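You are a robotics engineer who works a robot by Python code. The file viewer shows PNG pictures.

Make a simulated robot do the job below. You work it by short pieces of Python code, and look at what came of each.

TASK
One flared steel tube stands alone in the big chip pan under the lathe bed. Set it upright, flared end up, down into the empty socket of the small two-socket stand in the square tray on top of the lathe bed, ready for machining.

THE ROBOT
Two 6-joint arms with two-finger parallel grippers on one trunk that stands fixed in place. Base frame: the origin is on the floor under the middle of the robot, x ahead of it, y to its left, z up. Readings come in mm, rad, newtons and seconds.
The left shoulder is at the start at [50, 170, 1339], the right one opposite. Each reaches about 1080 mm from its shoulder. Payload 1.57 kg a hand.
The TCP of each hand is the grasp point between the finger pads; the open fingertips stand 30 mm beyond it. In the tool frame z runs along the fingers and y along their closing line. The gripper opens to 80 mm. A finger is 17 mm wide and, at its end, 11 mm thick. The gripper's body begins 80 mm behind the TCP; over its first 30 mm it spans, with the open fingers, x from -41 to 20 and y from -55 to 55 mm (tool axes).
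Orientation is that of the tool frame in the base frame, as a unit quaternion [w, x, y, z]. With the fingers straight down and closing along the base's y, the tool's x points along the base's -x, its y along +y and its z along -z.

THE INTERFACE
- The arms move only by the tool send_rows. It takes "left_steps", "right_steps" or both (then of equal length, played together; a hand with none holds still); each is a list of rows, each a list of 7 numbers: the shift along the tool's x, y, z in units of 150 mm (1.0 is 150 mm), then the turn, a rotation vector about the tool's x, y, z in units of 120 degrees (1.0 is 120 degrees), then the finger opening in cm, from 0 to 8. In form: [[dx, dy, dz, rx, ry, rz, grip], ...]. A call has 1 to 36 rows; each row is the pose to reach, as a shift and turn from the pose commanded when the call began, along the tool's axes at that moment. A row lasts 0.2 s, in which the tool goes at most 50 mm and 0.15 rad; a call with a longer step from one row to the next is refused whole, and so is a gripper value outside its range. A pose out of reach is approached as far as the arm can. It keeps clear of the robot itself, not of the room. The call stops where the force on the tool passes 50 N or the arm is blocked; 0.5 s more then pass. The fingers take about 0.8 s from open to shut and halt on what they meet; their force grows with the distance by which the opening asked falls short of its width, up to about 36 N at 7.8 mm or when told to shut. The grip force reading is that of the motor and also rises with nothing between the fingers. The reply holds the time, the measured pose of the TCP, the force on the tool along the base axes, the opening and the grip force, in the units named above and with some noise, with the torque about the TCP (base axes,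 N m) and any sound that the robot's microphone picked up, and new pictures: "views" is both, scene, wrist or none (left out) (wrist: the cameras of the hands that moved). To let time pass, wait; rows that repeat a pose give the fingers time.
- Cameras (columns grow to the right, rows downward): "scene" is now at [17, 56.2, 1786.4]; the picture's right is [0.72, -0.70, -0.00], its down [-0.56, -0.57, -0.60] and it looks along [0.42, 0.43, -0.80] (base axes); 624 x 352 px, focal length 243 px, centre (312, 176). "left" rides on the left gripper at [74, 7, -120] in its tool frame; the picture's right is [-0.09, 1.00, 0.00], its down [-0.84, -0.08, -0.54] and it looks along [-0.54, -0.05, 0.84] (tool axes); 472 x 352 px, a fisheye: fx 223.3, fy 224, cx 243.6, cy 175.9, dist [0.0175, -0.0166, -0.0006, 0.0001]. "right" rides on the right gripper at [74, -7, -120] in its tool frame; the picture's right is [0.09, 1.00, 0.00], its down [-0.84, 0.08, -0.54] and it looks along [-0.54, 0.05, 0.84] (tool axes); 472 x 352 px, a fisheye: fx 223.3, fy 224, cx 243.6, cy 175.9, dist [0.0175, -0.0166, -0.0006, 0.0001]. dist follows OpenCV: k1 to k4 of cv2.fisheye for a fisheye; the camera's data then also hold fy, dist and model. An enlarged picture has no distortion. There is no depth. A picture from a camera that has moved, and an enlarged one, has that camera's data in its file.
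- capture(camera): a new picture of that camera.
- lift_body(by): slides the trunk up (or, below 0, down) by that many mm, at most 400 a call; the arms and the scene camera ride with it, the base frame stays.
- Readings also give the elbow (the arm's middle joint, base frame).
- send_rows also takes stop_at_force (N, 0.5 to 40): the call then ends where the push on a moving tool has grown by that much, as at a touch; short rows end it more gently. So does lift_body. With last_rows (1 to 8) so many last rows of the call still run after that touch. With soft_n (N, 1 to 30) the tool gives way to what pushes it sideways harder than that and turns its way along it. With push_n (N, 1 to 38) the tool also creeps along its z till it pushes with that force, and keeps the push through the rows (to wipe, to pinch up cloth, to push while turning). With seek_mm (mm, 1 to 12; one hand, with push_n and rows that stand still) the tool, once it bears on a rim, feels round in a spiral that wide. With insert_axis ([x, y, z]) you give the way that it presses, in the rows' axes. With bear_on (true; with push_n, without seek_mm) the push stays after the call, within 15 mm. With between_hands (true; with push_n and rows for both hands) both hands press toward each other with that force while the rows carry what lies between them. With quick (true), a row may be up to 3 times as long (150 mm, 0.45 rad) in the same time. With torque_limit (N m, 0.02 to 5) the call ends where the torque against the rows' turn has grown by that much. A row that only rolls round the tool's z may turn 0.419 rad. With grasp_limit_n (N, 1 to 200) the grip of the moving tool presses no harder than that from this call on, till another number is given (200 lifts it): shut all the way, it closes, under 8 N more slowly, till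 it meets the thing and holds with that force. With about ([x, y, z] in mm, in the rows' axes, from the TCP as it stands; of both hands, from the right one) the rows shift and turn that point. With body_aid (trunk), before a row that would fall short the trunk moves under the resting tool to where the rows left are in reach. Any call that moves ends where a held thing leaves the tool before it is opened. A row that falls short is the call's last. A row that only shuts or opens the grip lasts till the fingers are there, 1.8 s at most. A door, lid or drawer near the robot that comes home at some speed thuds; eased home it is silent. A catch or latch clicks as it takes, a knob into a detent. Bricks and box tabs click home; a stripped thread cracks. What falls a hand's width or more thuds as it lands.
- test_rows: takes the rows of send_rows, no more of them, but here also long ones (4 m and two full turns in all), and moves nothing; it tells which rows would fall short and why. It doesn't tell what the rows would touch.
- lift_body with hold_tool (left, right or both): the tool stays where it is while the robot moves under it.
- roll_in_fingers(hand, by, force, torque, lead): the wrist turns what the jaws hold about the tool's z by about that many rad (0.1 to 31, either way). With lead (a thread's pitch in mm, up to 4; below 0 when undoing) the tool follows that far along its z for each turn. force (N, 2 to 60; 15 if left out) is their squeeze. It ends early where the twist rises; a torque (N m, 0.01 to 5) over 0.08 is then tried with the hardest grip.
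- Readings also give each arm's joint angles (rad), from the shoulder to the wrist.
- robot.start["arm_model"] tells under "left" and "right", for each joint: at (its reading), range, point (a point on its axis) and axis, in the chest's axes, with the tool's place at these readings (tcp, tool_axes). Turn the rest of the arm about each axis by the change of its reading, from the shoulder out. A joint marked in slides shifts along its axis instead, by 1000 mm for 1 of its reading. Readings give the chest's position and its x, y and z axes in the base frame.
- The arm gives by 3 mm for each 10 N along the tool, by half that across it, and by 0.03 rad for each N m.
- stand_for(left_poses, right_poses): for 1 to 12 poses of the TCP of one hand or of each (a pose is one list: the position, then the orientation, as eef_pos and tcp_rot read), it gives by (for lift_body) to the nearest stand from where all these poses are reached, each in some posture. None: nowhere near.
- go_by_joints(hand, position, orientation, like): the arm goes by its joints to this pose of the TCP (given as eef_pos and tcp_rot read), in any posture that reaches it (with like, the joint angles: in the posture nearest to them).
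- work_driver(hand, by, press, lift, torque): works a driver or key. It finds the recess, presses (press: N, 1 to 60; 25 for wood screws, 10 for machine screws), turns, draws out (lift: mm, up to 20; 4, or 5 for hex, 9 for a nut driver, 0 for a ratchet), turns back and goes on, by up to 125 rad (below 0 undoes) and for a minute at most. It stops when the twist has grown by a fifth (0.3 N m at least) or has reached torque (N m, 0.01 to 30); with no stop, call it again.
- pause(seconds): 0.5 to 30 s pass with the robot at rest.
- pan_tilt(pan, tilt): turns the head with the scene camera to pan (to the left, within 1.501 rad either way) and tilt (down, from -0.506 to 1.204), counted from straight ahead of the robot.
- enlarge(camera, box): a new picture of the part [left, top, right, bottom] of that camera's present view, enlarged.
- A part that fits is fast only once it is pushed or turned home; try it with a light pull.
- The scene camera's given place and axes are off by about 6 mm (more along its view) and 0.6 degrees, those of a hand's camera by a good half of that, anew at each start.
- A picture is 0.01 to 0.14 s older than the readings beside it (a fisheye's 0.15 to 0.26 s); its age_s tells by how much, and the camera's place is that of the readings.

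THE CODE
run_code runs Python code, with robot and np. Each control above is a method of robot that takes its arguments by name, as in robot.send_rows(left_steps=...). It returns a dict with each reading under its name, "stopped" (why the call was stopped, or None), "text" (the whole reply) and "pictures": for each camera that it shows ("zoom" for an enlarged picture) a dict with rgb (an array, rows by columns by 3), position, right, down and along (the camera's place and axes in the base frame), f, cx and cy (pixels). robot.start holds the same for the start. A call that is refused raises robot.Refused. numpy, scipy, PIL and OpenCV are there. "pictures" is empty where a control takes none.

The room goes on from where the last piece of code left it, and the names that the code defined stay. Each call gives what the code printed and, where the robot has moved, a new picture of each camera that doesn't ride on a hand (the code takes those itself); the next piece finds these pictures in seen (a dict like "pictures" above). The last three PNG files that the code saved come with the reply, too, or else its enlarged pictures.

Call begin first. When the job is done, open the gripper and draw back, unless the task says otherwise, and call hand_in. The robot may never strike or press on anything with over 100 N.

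Request:
begin()

```text
The code runs in /workdir/runs/start0.
t: 0.0
left_eef_pos: [793.8, 169.3, 1117.6]
left_tcp_rot: [-0.001, -0.001, 1.0, 0.0]
left_wrist_force: [0.0, 0.0, 0.8]
left_moment: [-0.01, 0.03, 0.02]
left_finger_gap: 80.0
left_grip_force: 0.1
left_joint angles: [0.0, 0.0, 0.148, 0.192, 0.0, -1.571, 0.0]
left_elbow: [694.2, 172.2, 1341.0]
right_eef_pos: [721.6, -19.9, 1117.1]
right_tcp_rot: [0.0, 0.0, 1.0, 0.0]
right_wrist_force: [-0.2, 0.0, -0.1]
right_moment: [0.01, 0.01, 0.01]
right_finger_gap: 80.1
right_grip_force: 0.0
right_joint angles: [-0.22, 0.0, 0.127, 0.159, 0.0, -1.571, 0.22]
right_elbow: [622.1, -41.3, 1340.8]
trunk travel left (down, up): [-844.0, 126.0]
chest position: [2.8, -0.3, 1338.0]
chest axes: [[1.0, 0.0, -0.0017], [0.0, 1.0, -0.0002], [0.0017, 0.0002, 1.0]]
head pan, tilt: [0.801, 0.925]
at 0 s; pictures: scene
```

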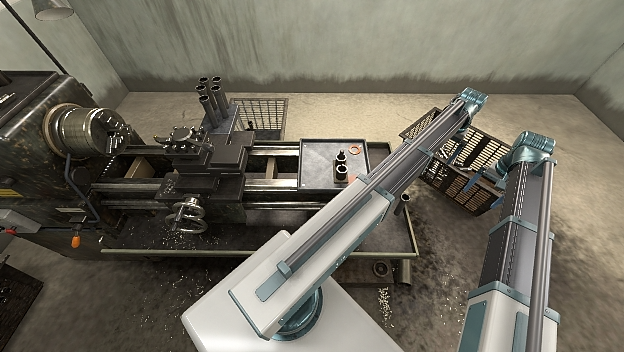

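```python
import json
print(robot.start.keys())
print(robot.start["arm_model"])
s=robot.start['pictures']['scene']
print({k:v for k,v in s.items() if k!='rgb'})
from PIL import Image
def save(p,name,sc=1):
    im=Image.fromarray(p['rgb'] if isinstance(p,dict) else p)
    if sc!=1: im=im.resize((int(im.width*sc),int(im.height*sc)),Image.LANCZOS)
    im.save(name)
z1=robot.enlarge(camera='scene',box=[280,120,440,220])
save(z1['pictures']['zoom'],'a.png')
z2=robot.enlarge(camera='scene',box=[80,150,440,300])
save(z2['pictures']['zoom'],'b.png')
print(z1['text'])
```

```text
dict_keys(['stopped', 'text', 't', 'left_eef_pos', 'left_tcp_rot', 'left_wrist_force', 'left_moment', 'left_finger_gap', 'left_grip_force', 'left_joint angles', 'left_elbow', 'right_eef_pos', 'right_tcp_rot', 'right_wrist_force', 'right_moment', 'right_finger_gap', 'right_grip_force', 'right_joint angles', 'right_elbow', 'trunk travel left (down, up)', 'chest position', 'chest axes', 'head pan, tilt', 'pictures', 'arm_model'])
{'left': {'at': [0.0, 0.0, 0.14888, 0.19268, 0.0, -1.5701, 0.0], 'range': [[-1.8675, 1.8675], [0.0, 0.0], [0.0, 0.24435], [0.0, 0.24435], [-2.86234, 2.86234], [-2.00713, 2.00713], [-3.00197, 3.00197]], 'point': [[48.0, 169.7, -109.2], [47.8, 169.7, 0.8], [476.7, 169.7, 1.6], [689.4, 169.7, 1.9], [689.4, 169.7, 1.9], [789.4, 169.7, 2.1], [789.6, 169.7, -62.9]], 'axis': [[-0.0017, -0.0002, 1.0], [0.0, 0.0, 0.0], [1.0, 0.0, 0.0017], [1.0, 0.0, 0.0017], [-1.0, 0.0, -0.0017], [0.0, -1.0, -0.0003], [-0.0023, -0.0003, 1.0]], 'slides': [False, False, True, True, False, False, False], 'tcp': [789.9, 169.7, -217.9], 'tool_axes': [[-1.0, 0.0, -0.0023], [0.0, 1.0, 0.0003], [0.0023, 0.0003, -1.0]]}, 'right': {'at': [-0.21956, 0.00017, 0.12758, 0.15813, -0.00017, -1.5701, 0.21956], 'range': [[-1.8675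, 1.8675], [0.0, 0.0], [0.0, 0.24435], [0.0, 0.24435], [-2.86234, 2.86234], [-2.00713, 2.00713], [-3.00197, 3.00197]], 'point': [[48.0, -170.3, -109.2], [47.8, -170.3, 0.8], [445.6, -81.6, 1.4], [619.5, -42.8, 1.7], [619.5, -42.8, 1.7], [717.1, -21.0, 1.9], [717.3, -21.0, -63.1]], 'axis': [[0.0017, 0.0002, -1.0], [0.0, 0.0, 0.0], [0.976, 0.2177, 0.0017], [0.976, 0.2177, 0.0017], [0.976, 0.2177, 0.0017], [0.2177, -0.976, 0.0003], [0.0023, 0.0002, -1.0]], 'slides': [False, False, True, True, False, False, False], 'tcp': [717.6, -20.9, -218.1], 'tool_axes': [[-1.0, 0.0, -0.0023], [0.0, 1.0, 0.0002], [0.0023, 0.0002, -1.0]]}}
{'position': array([  17. ,   56.2, 1786.4]), 'right': array([ 0.7186, -0.6954, -0.001 ]), 'down': array([-0.5563, -0.5739, -0.601 ]), 'along': array([ 0.4173,  0.4324, -0.7993]), 'f': 242.7, 'cx': 312.0, 'cy': 176.0, 'age_s': 0.021}
3.52 times; it has an f, cx and cy of its own
at 0 s; pictures: a.png, b.png
```

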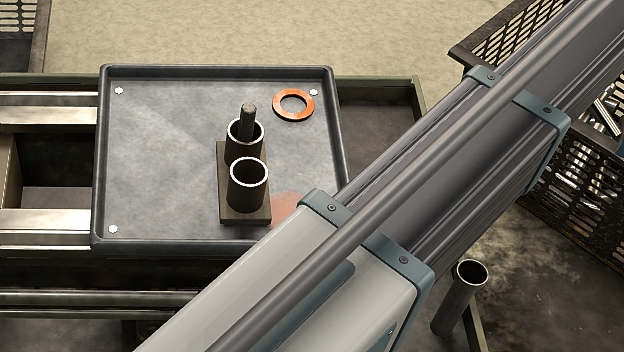

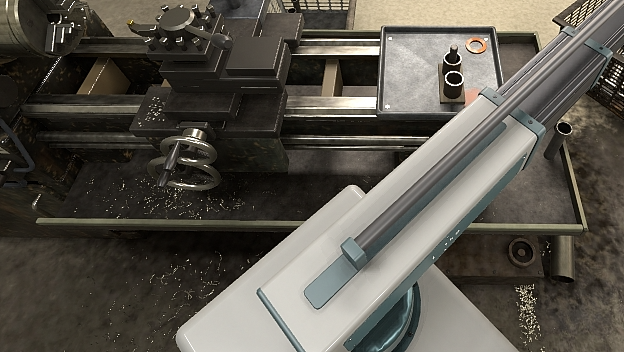

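```python
import cv2
from scipy.spatial.transform import Rotation as Rot
l=robot.capture(camera='left'); r=robot.capture(camera='right')
print(l['text'])
print({k:v for k,v in l['pictures']['left'].items() if k!='rgb'})
save(l['pictures']['left'],'l.png',2); save(r['pictures']['right'],'r.png',2)
def ray(p,u,v):
    if p.get('model') or ('dist' in p and p['dist'] is not None):
        K=np.array([[p['f'],0,p['cx']],[0,p.get('fy',p['f']),p['cy']],[0,0,1]],float)
        x,y=cv2.fisheye.undistortPoints(np.array([[[u,v]]],float),K,np.array(p['dist'],float))[0,0]
    else:
        x=(u-p['cx'])/p['f']; y=(v-p['cy'])/p.get('fy',p['f'])
    d=x*np.array(p['right'])+y*np.array(p['down'])+np.array(p['along'])
    return np.array(p['position'],float), d/np.linalg.norm(d)
def atz(p,u,v,z):
    o,d=ray(p,u,v); return o+d*(z-o[2])/d[2]
def proj(p,X):
    X=np.atleast_2d(X)-np.array(p['position'])
    c=np.stack([X@np.array(p['right']),X@np.array(p['down']),X@np.array(p['along'])],1)
    if p.get('model') or ('dist' in p and p['dist'] is not None):
        rr=np.hypot(c[:,0],c[:,1]); th=np.arctan2(rr,c[:,2]); k=p['dist']
        td=th*(1+k[0]*th**2+k[1]*th**4+k[2]*th**6+k[3]*th**8)
        s=td/np.maximum(rr,1e-9)
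        return np.stack([p['f']*c[:,0]*s+p['cx'],p.get('fy',p['f'])*c[:,1]*s+p['cy']],1)
    return np.stack([p['f']*c[:,0]/c[:,2]+p['cx'],p.get('fy',p['f'])*c[:,1]/c[:,2]+p['cy']],1)
def tri(rays):
    A=np.zeros((3,3));b=np.zeros(3)
    for o,d in rays:
        M=np.eye(3)-np.outer(d,d);A+=M;b+=M@o
    X=np.linalg.solve(A,b)
    return X,[float(np.linalg.norm(np.cross(X-o,d))) for o,d in rays]
Z1=z1['pictures']['zoom'];Z2=z2['pictures']['zoom']
for z in (600,700,800,900,1000):
    print(z,atz(Z1,248,172,z).round(),atz(Z1,471,272,z).round(),atz(Z1,443,332,z).round())
```

```text
taken
{'position': array([ 720.8,  177.3, 1238.5]), 'right': array([ 0.0913,  0.9958, -0.0014]), 'down': array([ 0.8379, -0.076 ,  0.5405]), 'along': array([ 0.5381, -0.0505, -0.8413]), 'f': 223.3, 'cx': 243.6, 'cy': 175.9, 'fy': 224.0, 'dist': array([ 0.0175, -0.0166, -0.0006,  0.0001]), 'model': 'fisheye', 'age_s': 0.223}
600 [809. 608. 600.] [914. 216. 600.] [789. 186. 600.]
700 [742. 562. 700.] [838. 203. 700.] [724. 175. 700.]
800 [676. 515. 800.] [763. 189. 800.] [659. 164. 800.]
900 [609. 469. 900.] [687. 176. 900.] [593. 153. 900.]
1000 [ 542.  422. 1000.] [ 612.  162. 1000.] [ 528.  142. 1000.]
at 0 s; pictures: l.png, r.png
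```

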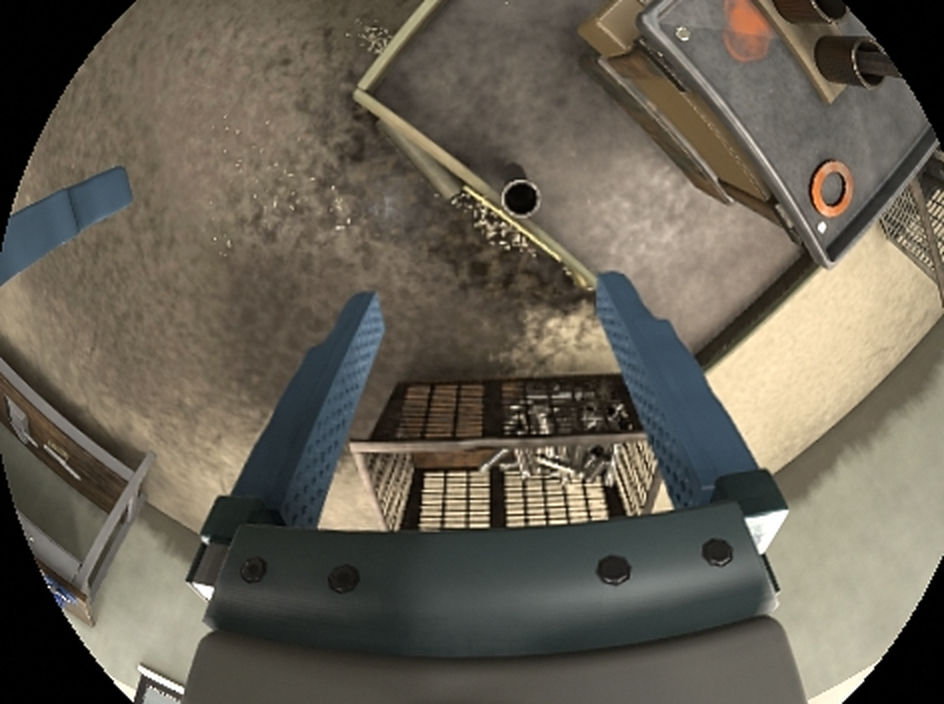

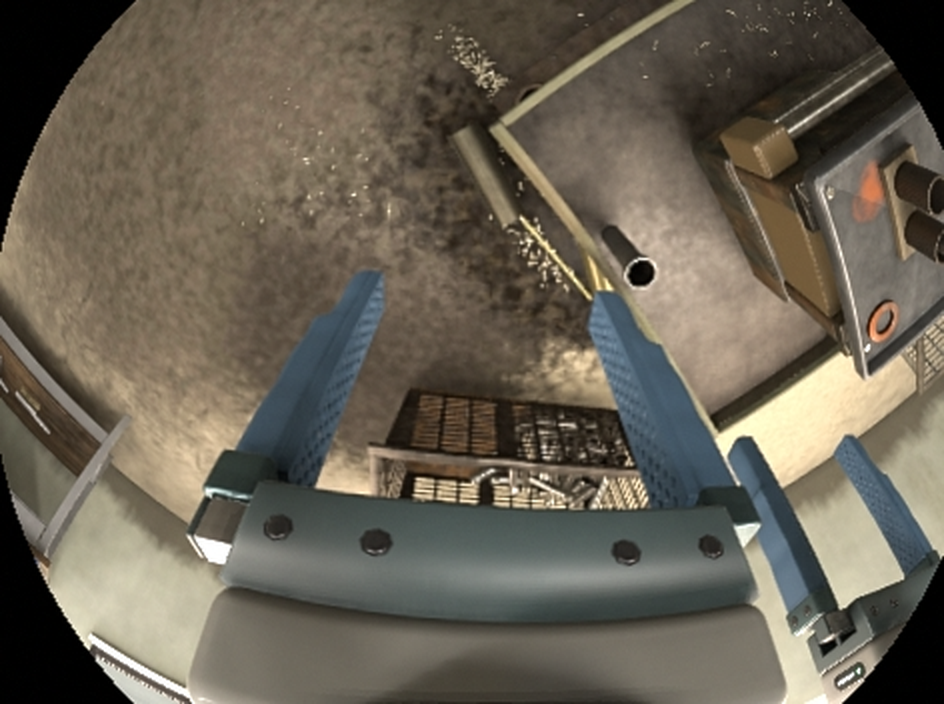

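```python
L0=l['pictures']['left'];R0=r['pictures']['right']
print('top',tri([ray(L0,520.5/2-.25,198/2-.25),ray(R0,641/2-.25,271/2-.25),ray(Z1,471,272)]))
print('base',tri([ray(L0,513/2,174/2),ray(R0,610/2,236/2),ray(Z1,441,327)]))
print('washer',tri([ray(L0,832/2,188/2),ray(R0,883/2,321/2),ray(Z1,293,104)]))
print('bolt',tri([ray(L0,822/2,228/2),ray(R0,867/2,348/2),ray(Z1,313,92)]))
print('pan corner',tri([ray(L0,359/2,94/2),ray(R0,494/2,128/2),ray(Z2,584,229)]))
a=robot.enlarge(camera='left',box=[220,60,300,130]);save(a['pictures']['zoom'],'a.png')
b=robot.enlarge(camera='right',box=[280,95,350,160]);save(b['pictures']['zoom'],'b.png')
c=robot.enlarge(camera='scene',box=[380,180,430,230]);save(c['pictures']['zoom'],'c.png')
ZL=a['pictures']['zoom'];ZR=b['pictures']['zoom'];ZS=c['pictures']['zoom']
print({k:v for k,v in ZL.items() if k!='rgb'})
```

```text
top (array([850.74046081, 205.43180024, 682.20467394]), [1.463849453156594, 2.2120575861368095, 0.8150463302696589])
base (array([853.58101205, 204.93109142, 509.61999317]), [1.4366656404940557, 1.6092931328068645, 1.7060337094054936])
washer (array([801.48300783, 541.69951208, 835.54208695]), [3.3608875497469066, 1.2576866784141731, 2.3928279703589523])
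bolt (array([849.81622313, 540.60993094, 829.17910121]), [3.7921664877735135, 0.8358469504990274, 3.4898342607703685])
pan corner (array([692.91211468, -12.56899628, 551.80075364]), [1.339273663783074, 1.2876905820244704, 0.9386394731369673])
{'position': array([ 720.8,  177.3, 1238.5]), 'right': array([ 0.0913,  0.9958, -0.0014]), 'down': array([ 0.8379, -0.076 ,  0.5405]), 'along': array([ 0.5381, -0.0505, -0.8413]), 'f': 1182.4, 'cx': 136.9, 'cy': 702.0, 'age_s': 0.223}
at 0 s; pictures: a.png, b.png, c.png
```

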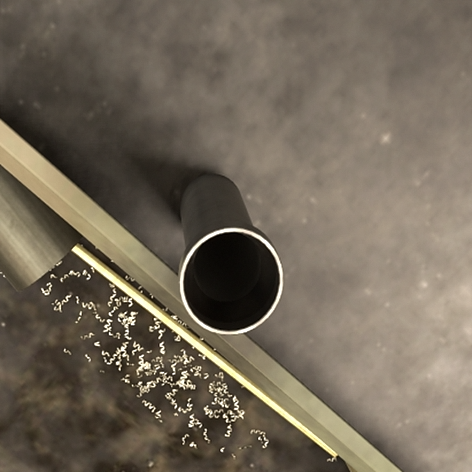

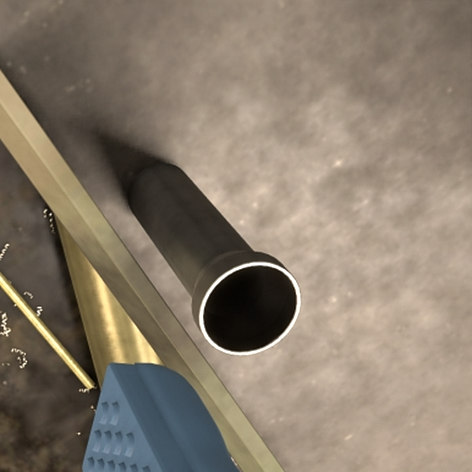

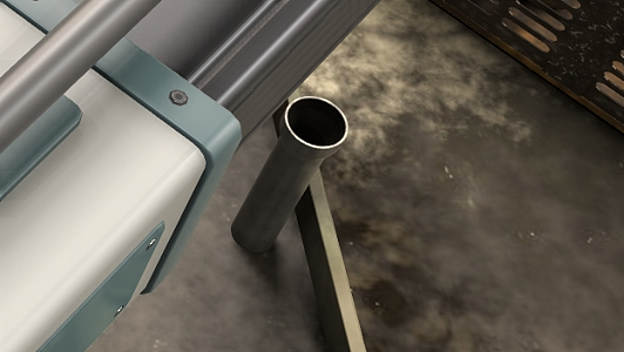

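```python
S0=robot.start['pictures']['scene']
for z in (1150,1200,1230):
    print(z,[atz(S0,u,v,z).round() for u,v in [(285,231),(181,316),(408,352)]])
print('tray',[atz(Z1,u,v,845).round() for u,v in [(101,66),(331,66),(91,247),(355,247)]])
print('handwheel',[atz(S0,190,222,z).round() for z in (600,700,800)])
print('pan',[atz(S0,u,v,551).round() for u,v in [(100,251),(417,255),(387,142)]])
p1=robot.pan_tilt(pan=-0.5,tilt=0.95);save(p1['pictures']['scene'],'a.png',1.5)
p2=robot.pan_tilt(pan=1.3,tilt=1.15);save(p2['pictures']['scene'],'b.png',1.5)
p3=robot.pan_tilt(pan=0.45,tilt=0.95);save(p3['pictures']['scene'],'c.png',1.5)
print(p3['text'])
```

```text
1150 [array([ 161.,  315., 1150.]), array([-145.,  321., 1150.]), array([ 171.,  -77., 1150.])]
1200 [array([ 149.,  294., 1200.]), array([-132.,  300., 1200.]), array([ 158.,  -67., 1200.])]
1230 [array([ 143.,  282., 1230.]), array([-125.,  288., 1230.]), array([ 151.,  -60., 1230.])]
tray [array([639., 795., 845.]), array([896., 545., 845.]), array([402., 554., 845.]), array([652., 312., 845.])]
handwheel [array([-47., 931., 600.]), array([-42., 857., 700.]), array([-36., 784., 800.])]
pan [array([-463., 1139.,  551.]), array([696., -12., 551.]), array([1256.,  571.,  551.])]
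t: 5.6
left_eef_pos: [793.7, 169.1, 1117.6]
left_tcp_rot: [-0.001, -0.001, 1.0, 0.0]
left_wrist_force: [-0.4, 0.6, 0.5]
left_moment: [0.01, -0.03, -0.02]
left_finger_gap: 80.0
left_grip_force: 0.1
left_joint angles: [0.0, 0.0, 0.148, 0.192, 0.0, -1.571, 0.0]
left_elbow: [694.2, 172.2, 1341.0]
right_eef_pos: [721.6, -20.1, 1117.0]
right_tcp_rot: [0.0, 0.0, 1.0, 0.0]
right_wrist_force: [-0.3, -0.5, -0.8]
right_moment: [0.0, -0.02, 0.02]
right_finger_gap: 80.1
right_grip_force: 0.0
right_joint angles: [-0.22, 0.0, 0.127, 0.159, 0.0, -1.571, 0.22]
right_elbow: [622.5, -41.6, 1338.3]
trunk travel left (down, up): [-844.0, 126.0]
chest position: [2.8, -0.3, 1338.0]
chest axes: [[1.0, 0.0, -0.0017], [0.0, 1.0, -0.0002], [0.0017, 0.0002, 1.0]]
head pan, tilt: [0.452, 0.951]
at 6 s; pictures: scene, a.png, b.png, c.png
```

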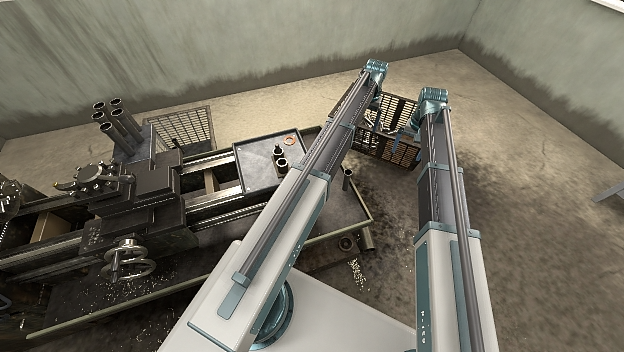

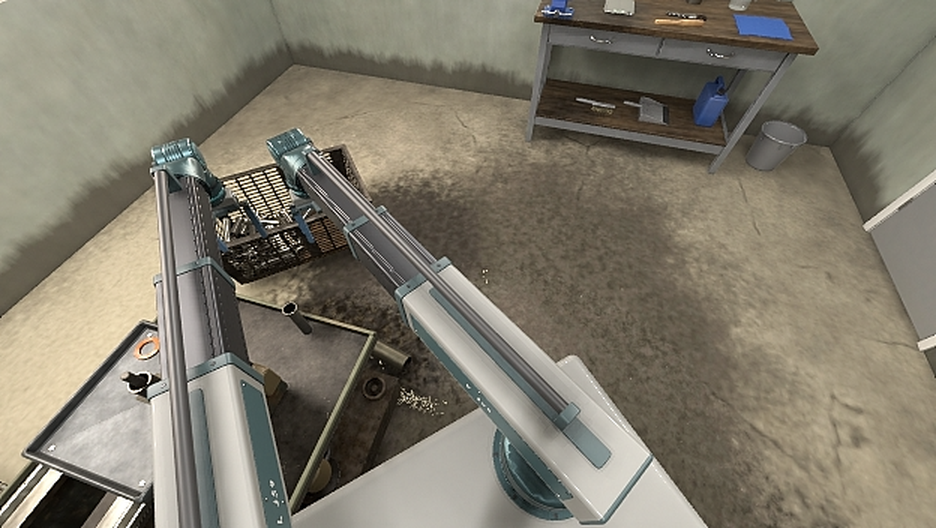

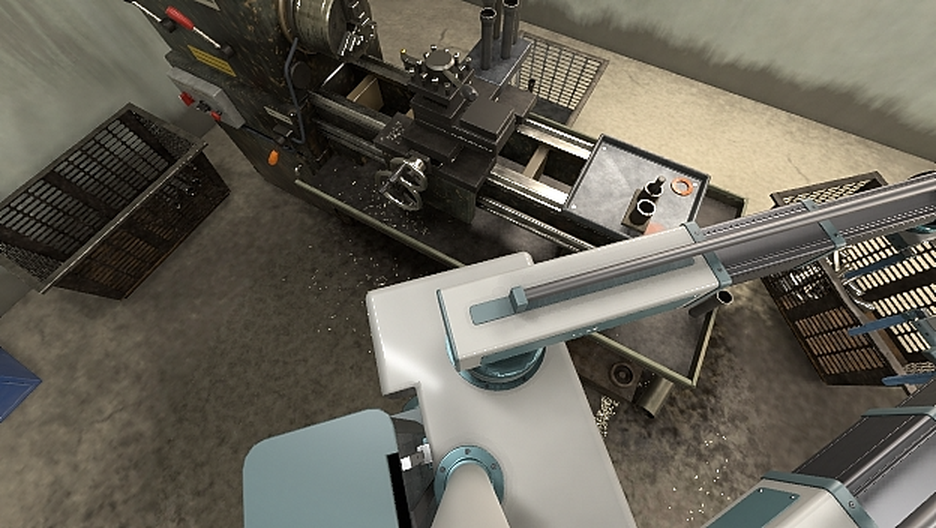

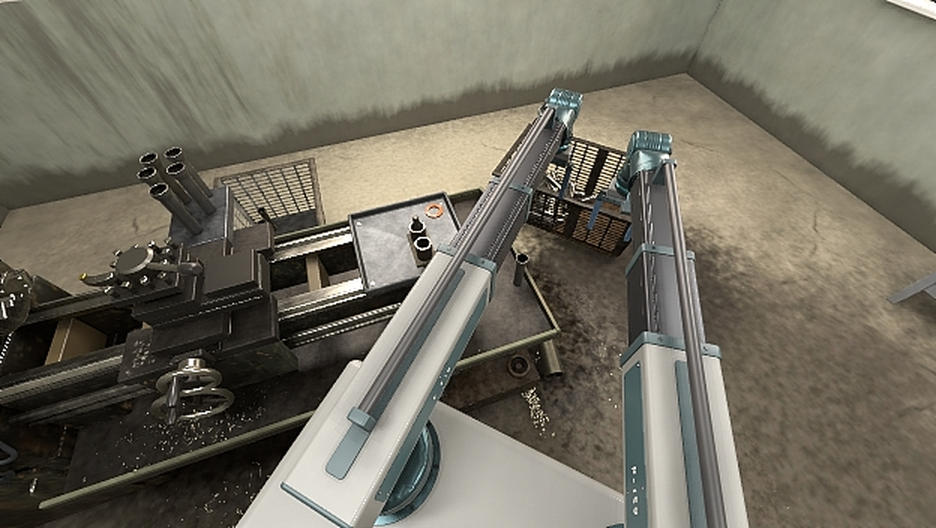

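```python
state={'r':p3}
def q2R(q): return Rot.from_quat([q[1],q[2],q[3],q[0]])
def pose(h,r=None):
    r=r or state['r']; return np.array(r[h+'_eef_pos'],float), q2R(r[h+'_tcp_rot'])
DOWN=q2R([0,0,1,0])
def Ry(deg): return Rot.from_euler('z',deg,degrees=True)*DOWN
def mkrows(h,P,R=None,grip=8,step=35,astep=0.1,hold=1,n=None):
    p0,R0_=pose(h)
    if R is None: R=R0_
    d=R0_.inv().apply(np.array(P,float)-p0); rv=(R0_.inv()*R).as_rotvec()
    if n is None: n=max(1,int(np.ceil(max(np.linalg.norm(d)/step,np.linalg.norm(rv)/astep))))
    rows=[list(d*(i/n)/150)+list(rv*(i/n)/np.radians(120))+[grip] for i in range(1,n+1)]
    rows+= [rows[-1]]*hold
    return [[float(x) for x in r] for r in rows]
def brief(r,h='left'):
    p,R=pose(h,r)
    print('t',r['t'],'stop',r['stopped'],h,p,'rot',(R*DOWN.inv()).as_rotvec(degrees=True).round(2),'F',r[h+'_wrist_force'],'M',r[h+'_moment'],'gap',r[h+'_finger_gap'],'gf',r[h+'_grip_force'],'chest',r['chest position'])
def move(h,P,R=None,grip=8,step=35,astep=0.1,hold=1,n=None,**kw):
    rows=mkrows(h,P,R,grip,step,astep,hold,n)
    r=robot.send_rows(**{h+'_steps':rows},**kw); state['r']=r; brief(r,h); return r
print(robot.test_rows(right_steps=mkrows('right',[600,-350,1117],DOWN))['text'])
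print(robot.test_rows(left_steps=mkrows('left',[640,450,1117],DOWN))['text'])
```

```text
every row is in reach
every row is in reach
at 6 s; pictures: scene
```

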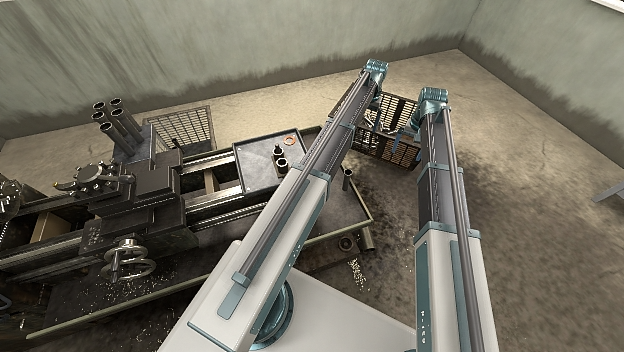

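```python
zs=robot.enlarge(camera='scene',box=[255,125,315,185]); ZS1=zs['pictures']['zoom']; save(ZS1,'s.png')
move('right',[580,-350,1117],DOWN)
r=move('left',[660,450,1117],DOWN)
robot.pause(seconds=0.5)
c=robot.capture(camera='left');L1=c['pictures']['left'];save(L1,'l.png',2)
print(proj(L1,[[625,480,880],[690,530,880]]))
```

```text
t 8.4 stop None right [ 580.2 -350.4 1117.3] rot [0.11 0.   0.  ] F [0.5, -0.6, 0.1] M [0.0, -0.02, 0.01] gap 80.1 gf 0.0 chest [2.6, -0.8, 1338.0]
t 10.6 stop None left [ 661.   452.4 1115.8] rot [-0.11  0.11  0.11] F [0.5, -1.2, 0.7] M [0.02, 0.02, -0.02] gap 80.0 gf 0.0 chest [2.4, -0.5, 1338.0]
[[259.89756358  70.42280705]
 [292.52062892 107.86714251]]
at 11 s; pictures: scene, s.png, l.png
```

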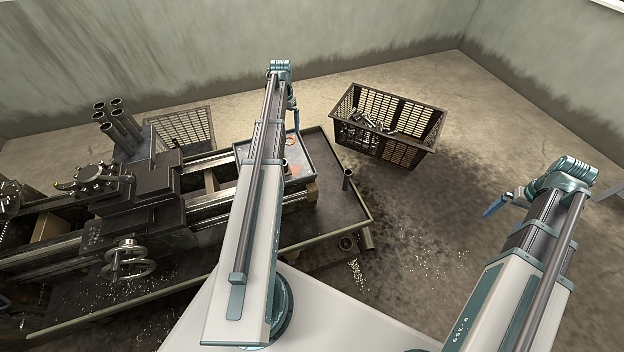

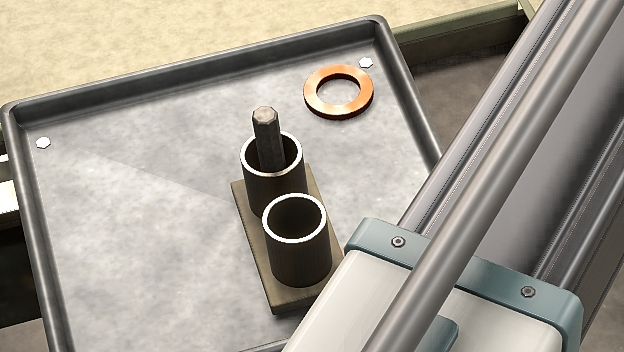

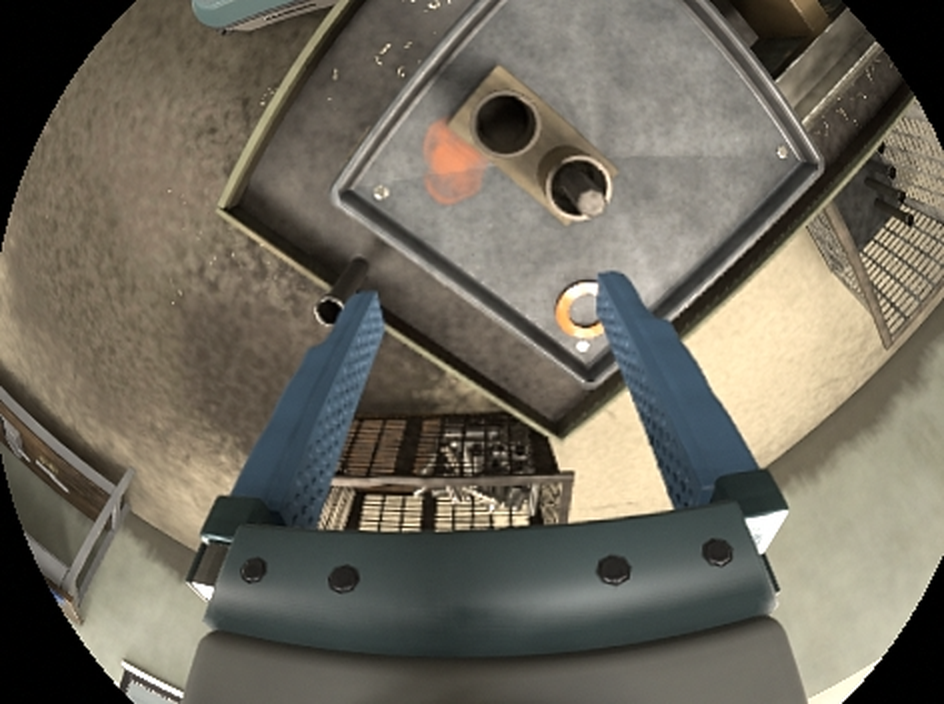

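```python
a=robot.enlarge(camera='left',box=[220,25,320,125]);ZL1=a['pictures']['zoom'];save(ZL1,'a.png',2)
print('sock',tri([ray(L1,505/2,123/2),ray(ZS1,294,217),ray(Z1,248,172)]))
print('sock2',tri([ray(L1,578/2,188/2),ray(ZS1,271,153),ray(Z1,246,131)]))
print('bar',tri([ray(L1,591/2,201/2),ray(ZS1,265,115),ray(Z1,248,108)]))
zs=robot.enlarge(camera='scene',box=[320,155,375,205]); ZS2=zs['pictures']['zoom']; save(ZS2,'s.png',1.5)
```

```text
sock (array([608.49823314, 469.17502484, 900.53189852]), [0.15771533014120345, 0.7869526408226829, 0.6649956269854477])
sock2 (array([662.10330316, 521.44918064, 897.15799001]), [0.17934341208395588, 1.5901081850100582, 1.4278232654750476])
bar (array([661.35764465, 521.69150265, 943.50677319]), [0.15985232892371007, 0.5497939371579293, 0.4033636069331665])
at 11 s; pictures: a.png, s.png
```

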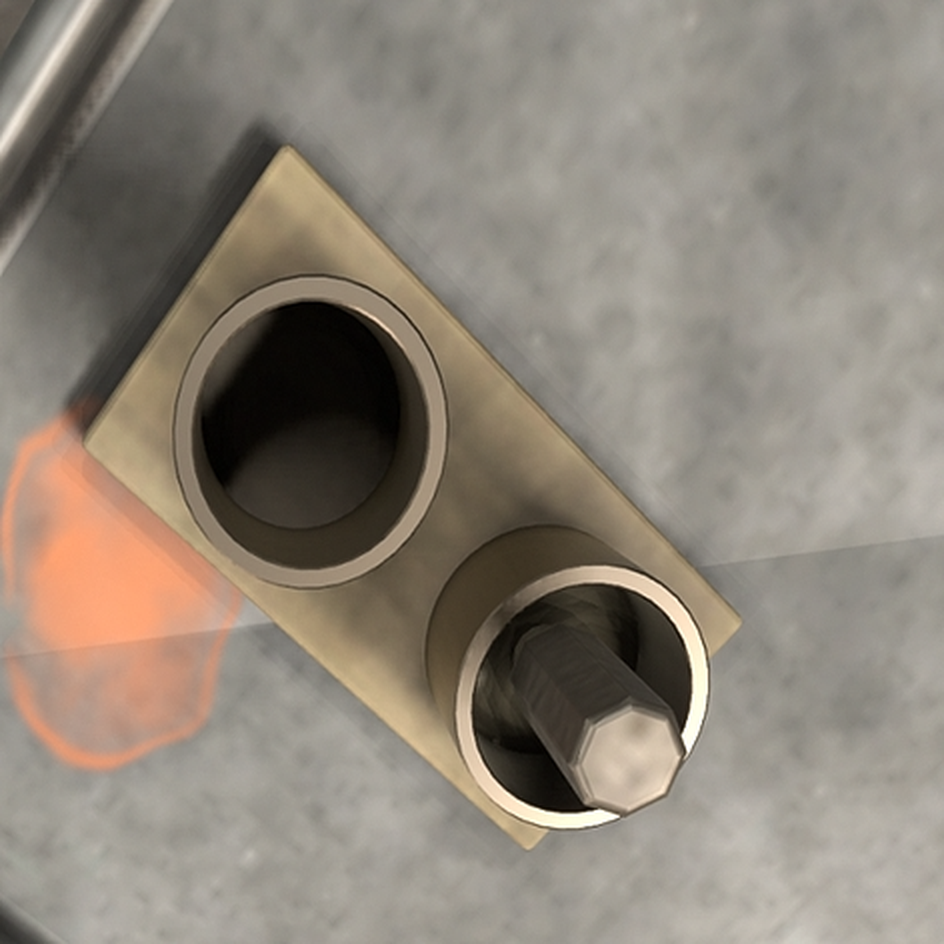

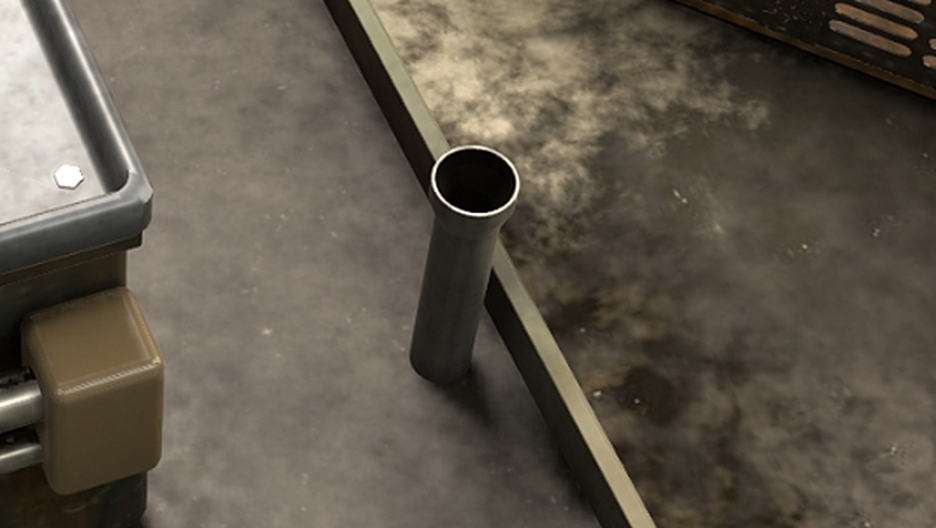

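```python
def circ_at(p,pts,z,sc=1):
    P=np.array([atz(p,(u+.5)/sc-.5,(v+.5)/sc-.5,z)[:2] for u,v in pts])
    A=np.c_[2*P,np.ones(len(P))];s=np.linalg.lstsq(A,(P**2).sum(1),rcond=None)[0]
    rr=np.sqrt(s[2]+s[0]**2+s[1]**2);return s[:2].round(1),round(2*rr,1),(np.linalg.norm(P-s[:2],axis=1)-rr).round(2)
print('ID',circ_at(ZL1,[(192,435),(431,430),(311,300),(311,569)],900,2))
print('OD',circ_at(ZL1,[(173,435),(449,430),(311,275),(311,588)],900,2))
print('flare',circ_at(ZL,[(180,281),(284,281),(232,228),(232,334)],682))
print('flare',circ_at(ZS2,[(430,181),(520,183),(474,145),(476,218)],682,1.5))
print('tube base',np.linalg.norm(atz(ZS2,410/1.5,355/1.5,505)-atz(ZS2,473/1.5,362/1.5,505)))
p,R=pose('left')
for dz in (-20,-50,-100,-200):
    print(dz,robot.test_rows(left_steps=mkrows('left',p+[0,0,dz],DOWN))['text'])
print(tri([ray(ZS2,125/1.5,290/1.5),ray(R0,757/2,172/2)]))
print('bracket',[atz(ZS2,u/1.5,v/1.5,720).round() for u,v in [(125,290),(160,362),(55,392)]])
```

```text
ID (array([609.9, 469.9]), np.float64(44.8), array([ 0.15,  0.15, -0.16, -0.15]))
OD (array([609.7, 469.8]), np.float64(51.9), array([ 0.09,  0.09, -0.09, -0.08]))
flare (array([854.4, 207.7]), np.float64(47.0), array([ 0.15,  0.15, -0.16, -0.15]))
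flare (array([850.4, 205.2]), np.float64(48.3), array([-0.14, -0.14,  0.13,  0.14]))
tube base 37.13239217340955
-20 left hand would fall short: row 1, 2 (row 1: the arm can't take that pose from this posture; short by 19.0 mm and 0.0 rad; no clear posture reaches the last pose from here; with body_aid the robot looks for a place from which the rows are in reach)
-50 left hand would fall short: row 1, 2, 3 (row 1: the arm can't take that pose from this posture; short by 24.0 mm and 0.0 rad; the last pose is in reach with the trunk moved by -50.0 mm; with body_aid the robot looks for a place from which the rows are in reach)
-100 left hand would fall short: row 1, 2, 3, 4 (row 1: the arm can't take that pose from this posture; short by 32.0 mm and 0.0 rad; the last pose is in reach with the trunk moved by -100.0 mm; with body_aid the robot looks for a place from which the rows are in reach)
-200 left hand would fall short: row 1, 2, 3, 4, 5, 6, 7 (row 1: the arm can't take that pose from this posture; short by 32.0 mm and 0.0 rad; the last pose is in reach with the trunk moved by -200.0 mm; with body_aid the robot looks for a place from which the rows are in reach)
(array([677.82987282, 327.55516018, 719.53255265]), [5.809098361224458, 5.809098361224289])
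bracket [array([682., 332., 720.]), array([651., 299., 720.]), array([613., 337., 720.])]
at 11 s; pictures: scene
```

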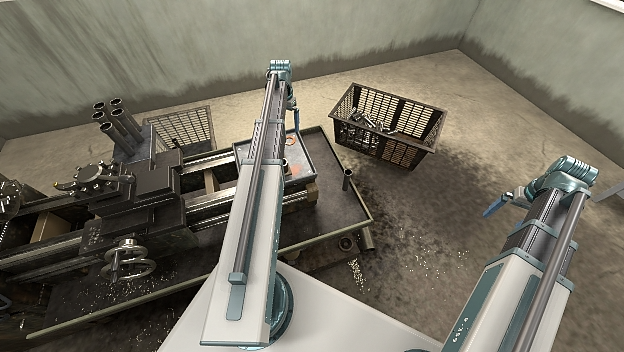

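```python
def lift(by,h='left',**kw):
    r=robot.lift_body(by=float(by),**kw); state['r']=r; brief(r,h); return r
def look(cam,X,half=35):
    r=robot.pause(seconds=0.5); state['r']=r
    c=robot.capture(camera=cam); p=c['pictures'][cam]
    u,v=proj(p,X)[0]; H,W=p['rgb'].shape[:2]
    box=[int(max(0,u-half)),int(max(0,v-half)),int(min(W,u+half)),int(min(H,v+half))]
    z=robot.enlarge(camera=cam,box=box)['pictures']['zoom']
    return dict(full=p,zoom=z,pose=pose(cam if cam!='scene' else 'left',r))
def mosaic(ims,name,cols=3,size=472):
    ims=[Image.fromarray(i if not isinstance(i,dict) else i['rgb']) for i in ims]
    rows=(len(ims)+cols-1)//cols
    M=Image.new('RGB',(size*cols,size*rows))
    for k,i in enumerate(ims):
        i=i.copy(); i.thumbnail((size,size)); M.paste(i,((k%cols)*size,(k//cols)*size))
    M.save(name)
SK=np.array([609.5,469.8,900.])
lift(-90)
V=[]
for P,yaw in [([609.5,469.8],0),([570,440],0),([609.5,469.8],80),([609.5,469.8],160),([609.5,469.8],-80)]:
    p,_=pose('left')
    if yaw==-80: move('left',[P[0],P[1],p[2]],Ry(40))
    move('left',[P[0],P[1],p[2]],Ry(yaw))
    V.append(look('left',SK,38))
mosaic([v['zoom'] for v in V],'a.png')
```

```text
t 12.7 stop None left [ 660.6  451.5 1026.6] rot [0.   0.11 0.11] F [0.5, -0.5, -0.7] M [0.0, -0.01, 0.02] gap 80.0 gf 0.1 chest [0.1, -0.8, 1247.7]
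t 13.6 stop None left [ 610.2  469.8 1026.3] rot [0.   0.11 0.11] F [0.0, 0.2, 0.0] M [0.0, 0.02, 0.02] gap 80.0 gf 0.0 chest [0.2, -0.8, 1247.7]
t 15.0 stop None left [ 568.6  441.  1027.9] rot [ 0.11 -0.34 -0.46] F [-1.0, -0.8, 0.2] M [-0.01, 0.0, 0.01] gap 80.0 gf 0.1 chest [0.0, -0.8, 1247.7]
t 18.9 stop None left [ 610.6  470.7 1027.2] rot [ 0.37  0.37 80.02] F [0.5, 0.3, 0.1] M [-0.01, 0.0, 0.03] gap 80.0 gf 0.0 chest [0.2, -0.8, 1248.1]
t 22.8 stop None left [ 609.3  468.2 1027.3] rot [ -0.32  -0.16 159.96] F [0.2, -0.1, 0.0] M [0.02, 0.03, -0.02] gap 80.0 gf 0.1 chest [0.1, -0.8, 1248.1]
t 27.8 stop None left [ 608.3  470.  1027.7] rot [-0.35  0.23 40.39] F [0.0, -1.0, 0.4] M [0.0, 0.01, -0.01] gap 80.0 gf 0.1 chest [0.1, -0.8, 1248.1]
t 32.7 stop None left [ 609.9  469.9 1028. ] rot [  0.25   0.   -80.34] F [0.6, 0.0, -0.1] M [0.0, 0.02, 0.02] gap 80.0 gf 0.0 chest [0.1, -0.8, 1248.1]
at 33 s; pictures: scene, a.png
```

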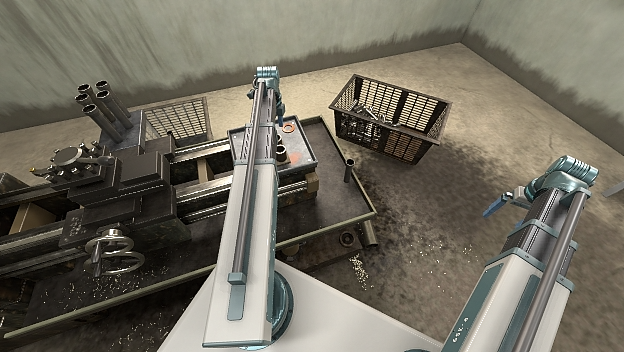

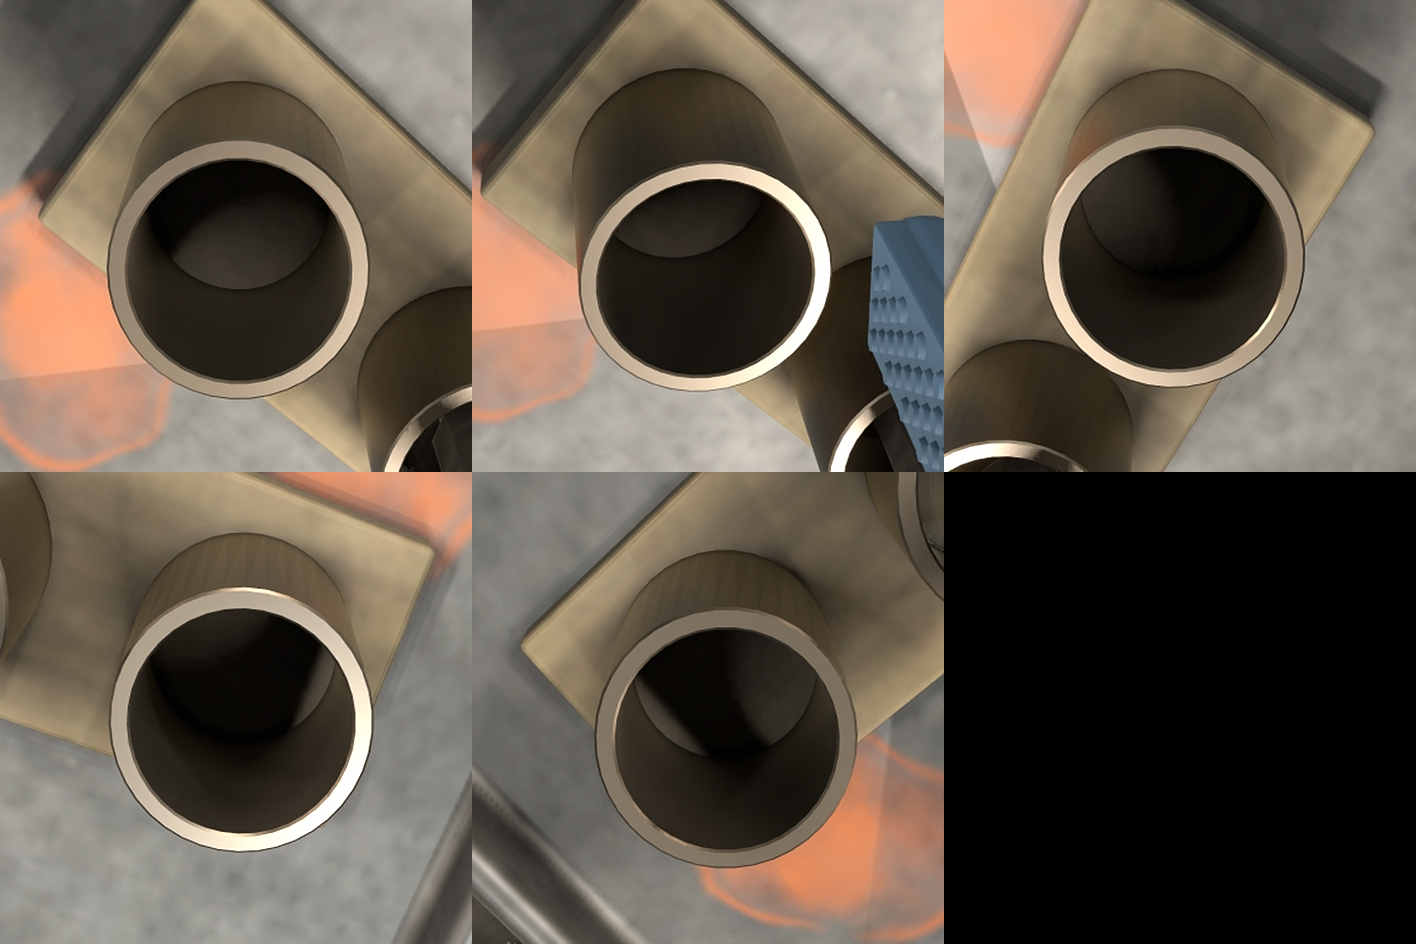

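```python
from scipy.ndimage import map_coordinates, gaussian_filter
from scipy.optimize import least_squares
def edge_pts(p,c,r0,r1,sign=+1,n=72):
    g=gaussian_filter(p['rgb'].astype(float).mean(2),0.8); out=[]
    for a in np.linspace(0,2*np.pi,n,endpoint=False):
        rs=np.arange(r0,r1,0.25); u=c[0]+rs*np.cos(a); v=c[1]+rs*np.sin(a)
        I=map_coordinates(g,[v,u],order=1); d=sign*np.gradient(I)
        k=np.argmax(d); 
        # first strong edge
        ks=[i for i in range(1,len(d)-1) if d[i]>0.55*d[k] and d[i]>=d[i-1] and d[i]>=d[i+1]]
        if ks: k=ks[0]
        out.append((u[k],v[k]))
    return np.array(out)
cs=[(239,270),(705-472,277),(1173-944,257),(241,720-472),(726-472,738-472)]
E=[edge_pts(v['zoom'],c,88,124) for v,c in zip(V,cs)]
views=[(v['zoom'],v['pose'],e) for v,e in zip(V,E)]
views.append((ZL1,None,edge_pts(ZL1,(155.5,217),50,72)))
for p,_,e in views: print(circ_at(p,e,900)[:2], np.abs(circ_at(p,e,900)[2]).max())
def corr(p,x,Rt):
    q=dict(p); dR=Rt*Rot.from_rotvec(x[3:6])*Rt.inv()
    q['position']=np.array(p['position'])+Rt.apply(x[:3])
    for k in('right','down','along'): q[k]=dR.apply(p[k])
    return q
def res(x):
    out=[]
    for p,ps,e in views:
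        q=corr(p,x[4:],ps[1] if ps else DOWN)
        P=np.array([atz(q,u,v,x[2])[:2] for u,v in e[::2]])
        out+=list((np.linalg.norm(P-x[:2],axis=1)-x[3])/1.0)
    return np.r_[out,x[4:7]/2.0,x[7:10]/0.005]
s=least_squares(res,np.r_[609.5,469.8,900,22.4,np.zeros(6)],loss='soft_l1',f_scale=1,x_scale=[1]*7+[.003]*3)
print(s.x.round(4)); CAL=s.x[4:]
for p,ps,e in views: print(circ_at(corr(p,CAL,ps[1] if ps else DOWN),e,s.x[2])[:2])
```

```text
(array([613.8, 469.3]), np.float64(44.8)) 0.5
(array([616.4, 470.4]), np.float64(45.5)) 0.6
(array([611.7, 470.7]), np.float64(44.8)) 0.56
(array([609.8, 469.3]), np.float64(44.9)) 0.58
(array([612.6, 467. ]), np.float64(44.7)) 0.33
(array([609.9, 469.5]), np.float64(44.7)) 0.5
[ 6.117557e+02  4.687250e+02  9.144461e+02  2.123700e+01 -9.457000e-01
 -1.653800e+00 -9.040000e-02 -3.500000e-03 -5.400000e-03 -1.600000e-03]
(array([611.8, 469. ]), np.float64(42.3))
(array([612. , 468.4]), np.float64(43.1))
(array([611.7, 468.7]), np.float64(42.3))
(array([611.6, 468.8]), np.float64(42.4))
(array([611.9, 468.9]), np.float64(42.2))
(array([611.6, 468.6]), np.float64(42.8))
at 33 s; pictures: none, as the robot has not moved
```

```python
SK=np.array([611.7,468.8,902.])
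p,_=pose('left')
move('left',[852,206,p[2]],Ry(0))
lift(-230)
TT=np.array([852,206,682.])
W=[]
for yaw in (0,90,-80):
    p,_=pose('left')
    if yaw==-80: move('left',[852,206,p[2]],Ry(0))
    move('left',[852,206,p[2]],Ry(yaw))
    W.append(look('left',TT,38))
p,_=pose('left');move('left',[852,206,p[2]],Ry(0))
mosaic([v['zoom'] for v in W],'a.png')
save(W[0]['full'],'l.png',2)
```

```text
t 37.2 stop None left [ 852.5  205.2 1027.1] rot [ 0.11  0.11 -0.11] F [-0.9, 0.9, 0.4] M [0.03, 0.03, 0.0] gap 80.0 gf 0.0 chest [0.5, -1.3, 1248.1]
t 40.4 stop None left [854.2 205.7 797. ] rot [ 0.11  0.11 -0.11] F [0.2, 0.3, 0.4] M [0.05, 0.0, 0.03] gap 80.0 gf 0.0 chest [1.1, -1.0, 1018.0]
t 41.5 stop None left [850.1 206.1 796.9] rot [-0.11 -0.46 -0.23] F [0.2, -0.3, -0.2] M [0.0, -0.01, 0.0] gap 80.0 gf 0.0 chest [1.1, -1.0, 1017.9]
t 45.6 stop None left [852.1 204.6 796.4] rot [ 0.25  0.25 90.16] F [0.3, 0.4, -0.7] M [-0.03, -0.02, 0.02] gap 80.0 gf 0.0 chest [1.1, -1.0, 1017.9]
t 49.9 stop None left [852.2 206.  796.6] rot [ 0.34 -0.11  0.34] F [0.1, -0.2, 0.7] M [0.01, 0.02, -0.02] gap 80.0 gf 0.1 chest [1.1, -1.0, 1017.9]
t 53.5 stop None left [851.9 206.  796.6] rot [  0.    -0.12 -80.34] F [0.0, 0.1, 0.3] M [0.01, 0.0, 0.02] gap 80.0 gf 0.0 chest [1.1, -1.0, 1017.9]
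t 57.6 stop None left [851.7 206.6 796.1] rot [-0.11  0.11  0.23] F [0.4, 0.5, -0.2] M [-0.01, 0.01, -0.01] gap 80.0 gf 0.0 chest [1.1, -1.0, 1017.9]
at 58 s; pictures: scene, a.png, l.png
```

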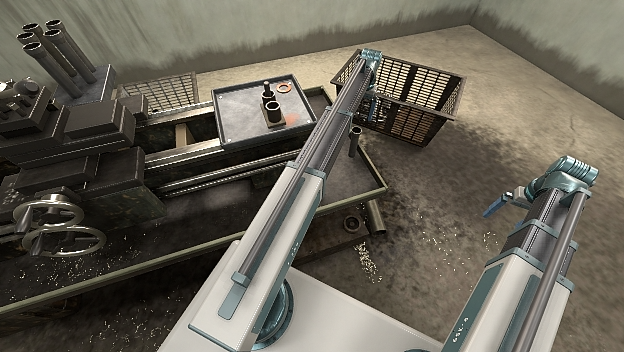

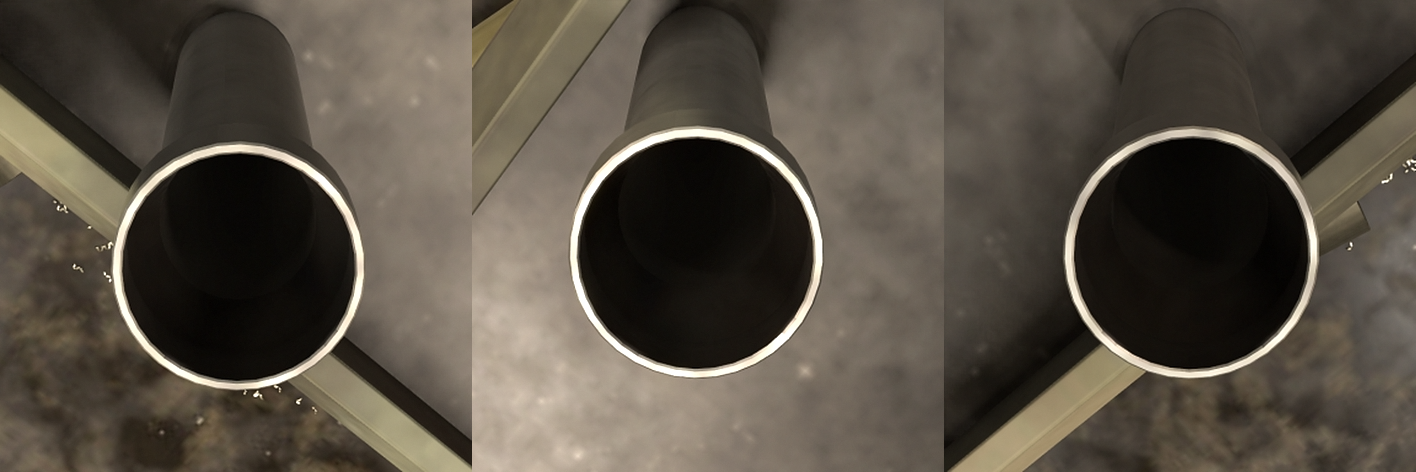

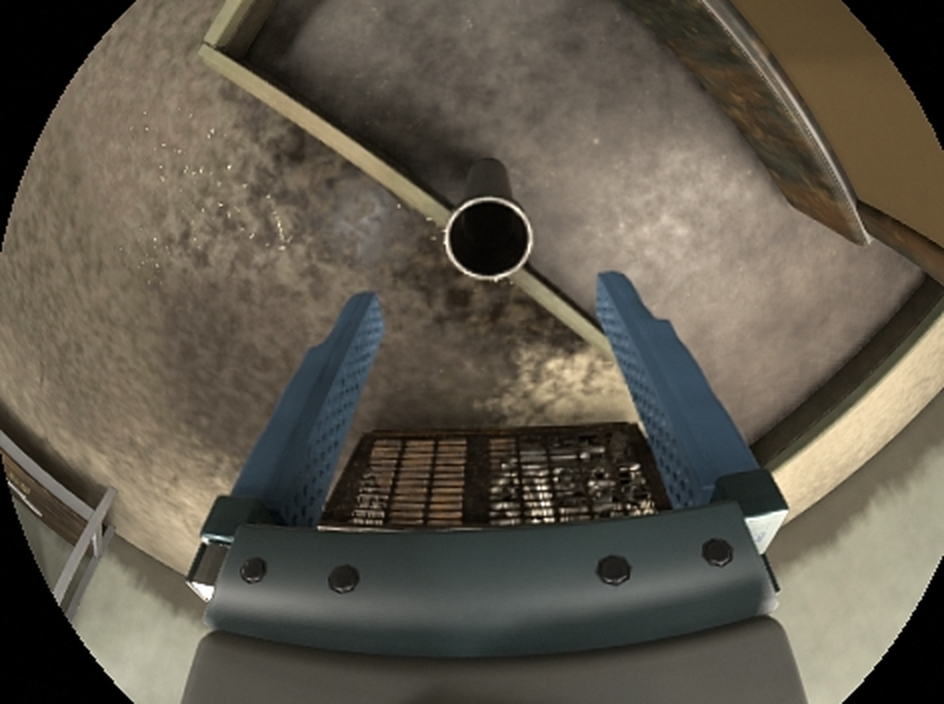

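```python
cs=[(238,266),(697-472,252),(1191-944,252)]
tv=[(v['zoom'],v['pose'],edge_pts(v['zoom'],c,100,124)) for v,c in zip(W,cs)]
tv.append((ZL,None,edge_pts(ZL,(232,281),40,54)))
def res2(x):
    out=[]
    for vs,y in ((views,x[:4]),(tv,x[4:8])):
        for p,ps,e in vs:
            q=corr(p,x[8:],ps[1] if ps else DOWN)
            P=np.array([atz(q,u,v,y[2])[:2] for u,v in e[::2]])
            out+=list((np.linalg.norm(P-y[:2],axis=1)-y[3])/y[3]*22/1.5)
    return np.r_[out,x[8:11]/2.0,x[11:14]/0.005]
s=least_squares(res2,np.r_[611.7,468.8,902,22.4,852,206,682,22,np.zeros(6)],loss='soft_l1',x_scale=[1]*11+[.003]*3)
print(s.x.round(4)); CAL=s.x[8:]
for p,ps,e in tv: print(circ_at(corr(p,CAL,ps[1] if ps else DOWN),e,s.x[6])[:2],circ_at(p,e,682)[:2])
sc=look('scene',[852,206,620],22);save(sc['zoom'],'a.png',1.5)
```

```text
[ 6.116903e+02  4.687718e+02  9.142790e+02  2.122070e+01  8.543937e+02
  2.058275e+02  6.935230e+02  2.119840e+01 -1.878900e+00 -4.250000e-02
  4.200000e-03  1.300000e-03 -1.800000e-03  6.000000e-04]
(array([854.6, 205.8]), np.float64(42.1)) (array([856.2, 205.9]), np.float64(44.3))
(array([854.9, 205.8]), np.float64(42.3)) (array([854.9, 207.2]), np.float64(44.5))
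(array([853.6, 205.9]), np.float64(42.3)) (array([854. , 204.7]), np.float64(44.4))
(array([854.4, 205.9]), np.float64(42.8)) (array([854.3, 207.3]), np.float64(43.7))
at 58 s; pictures: scene, a.png
```

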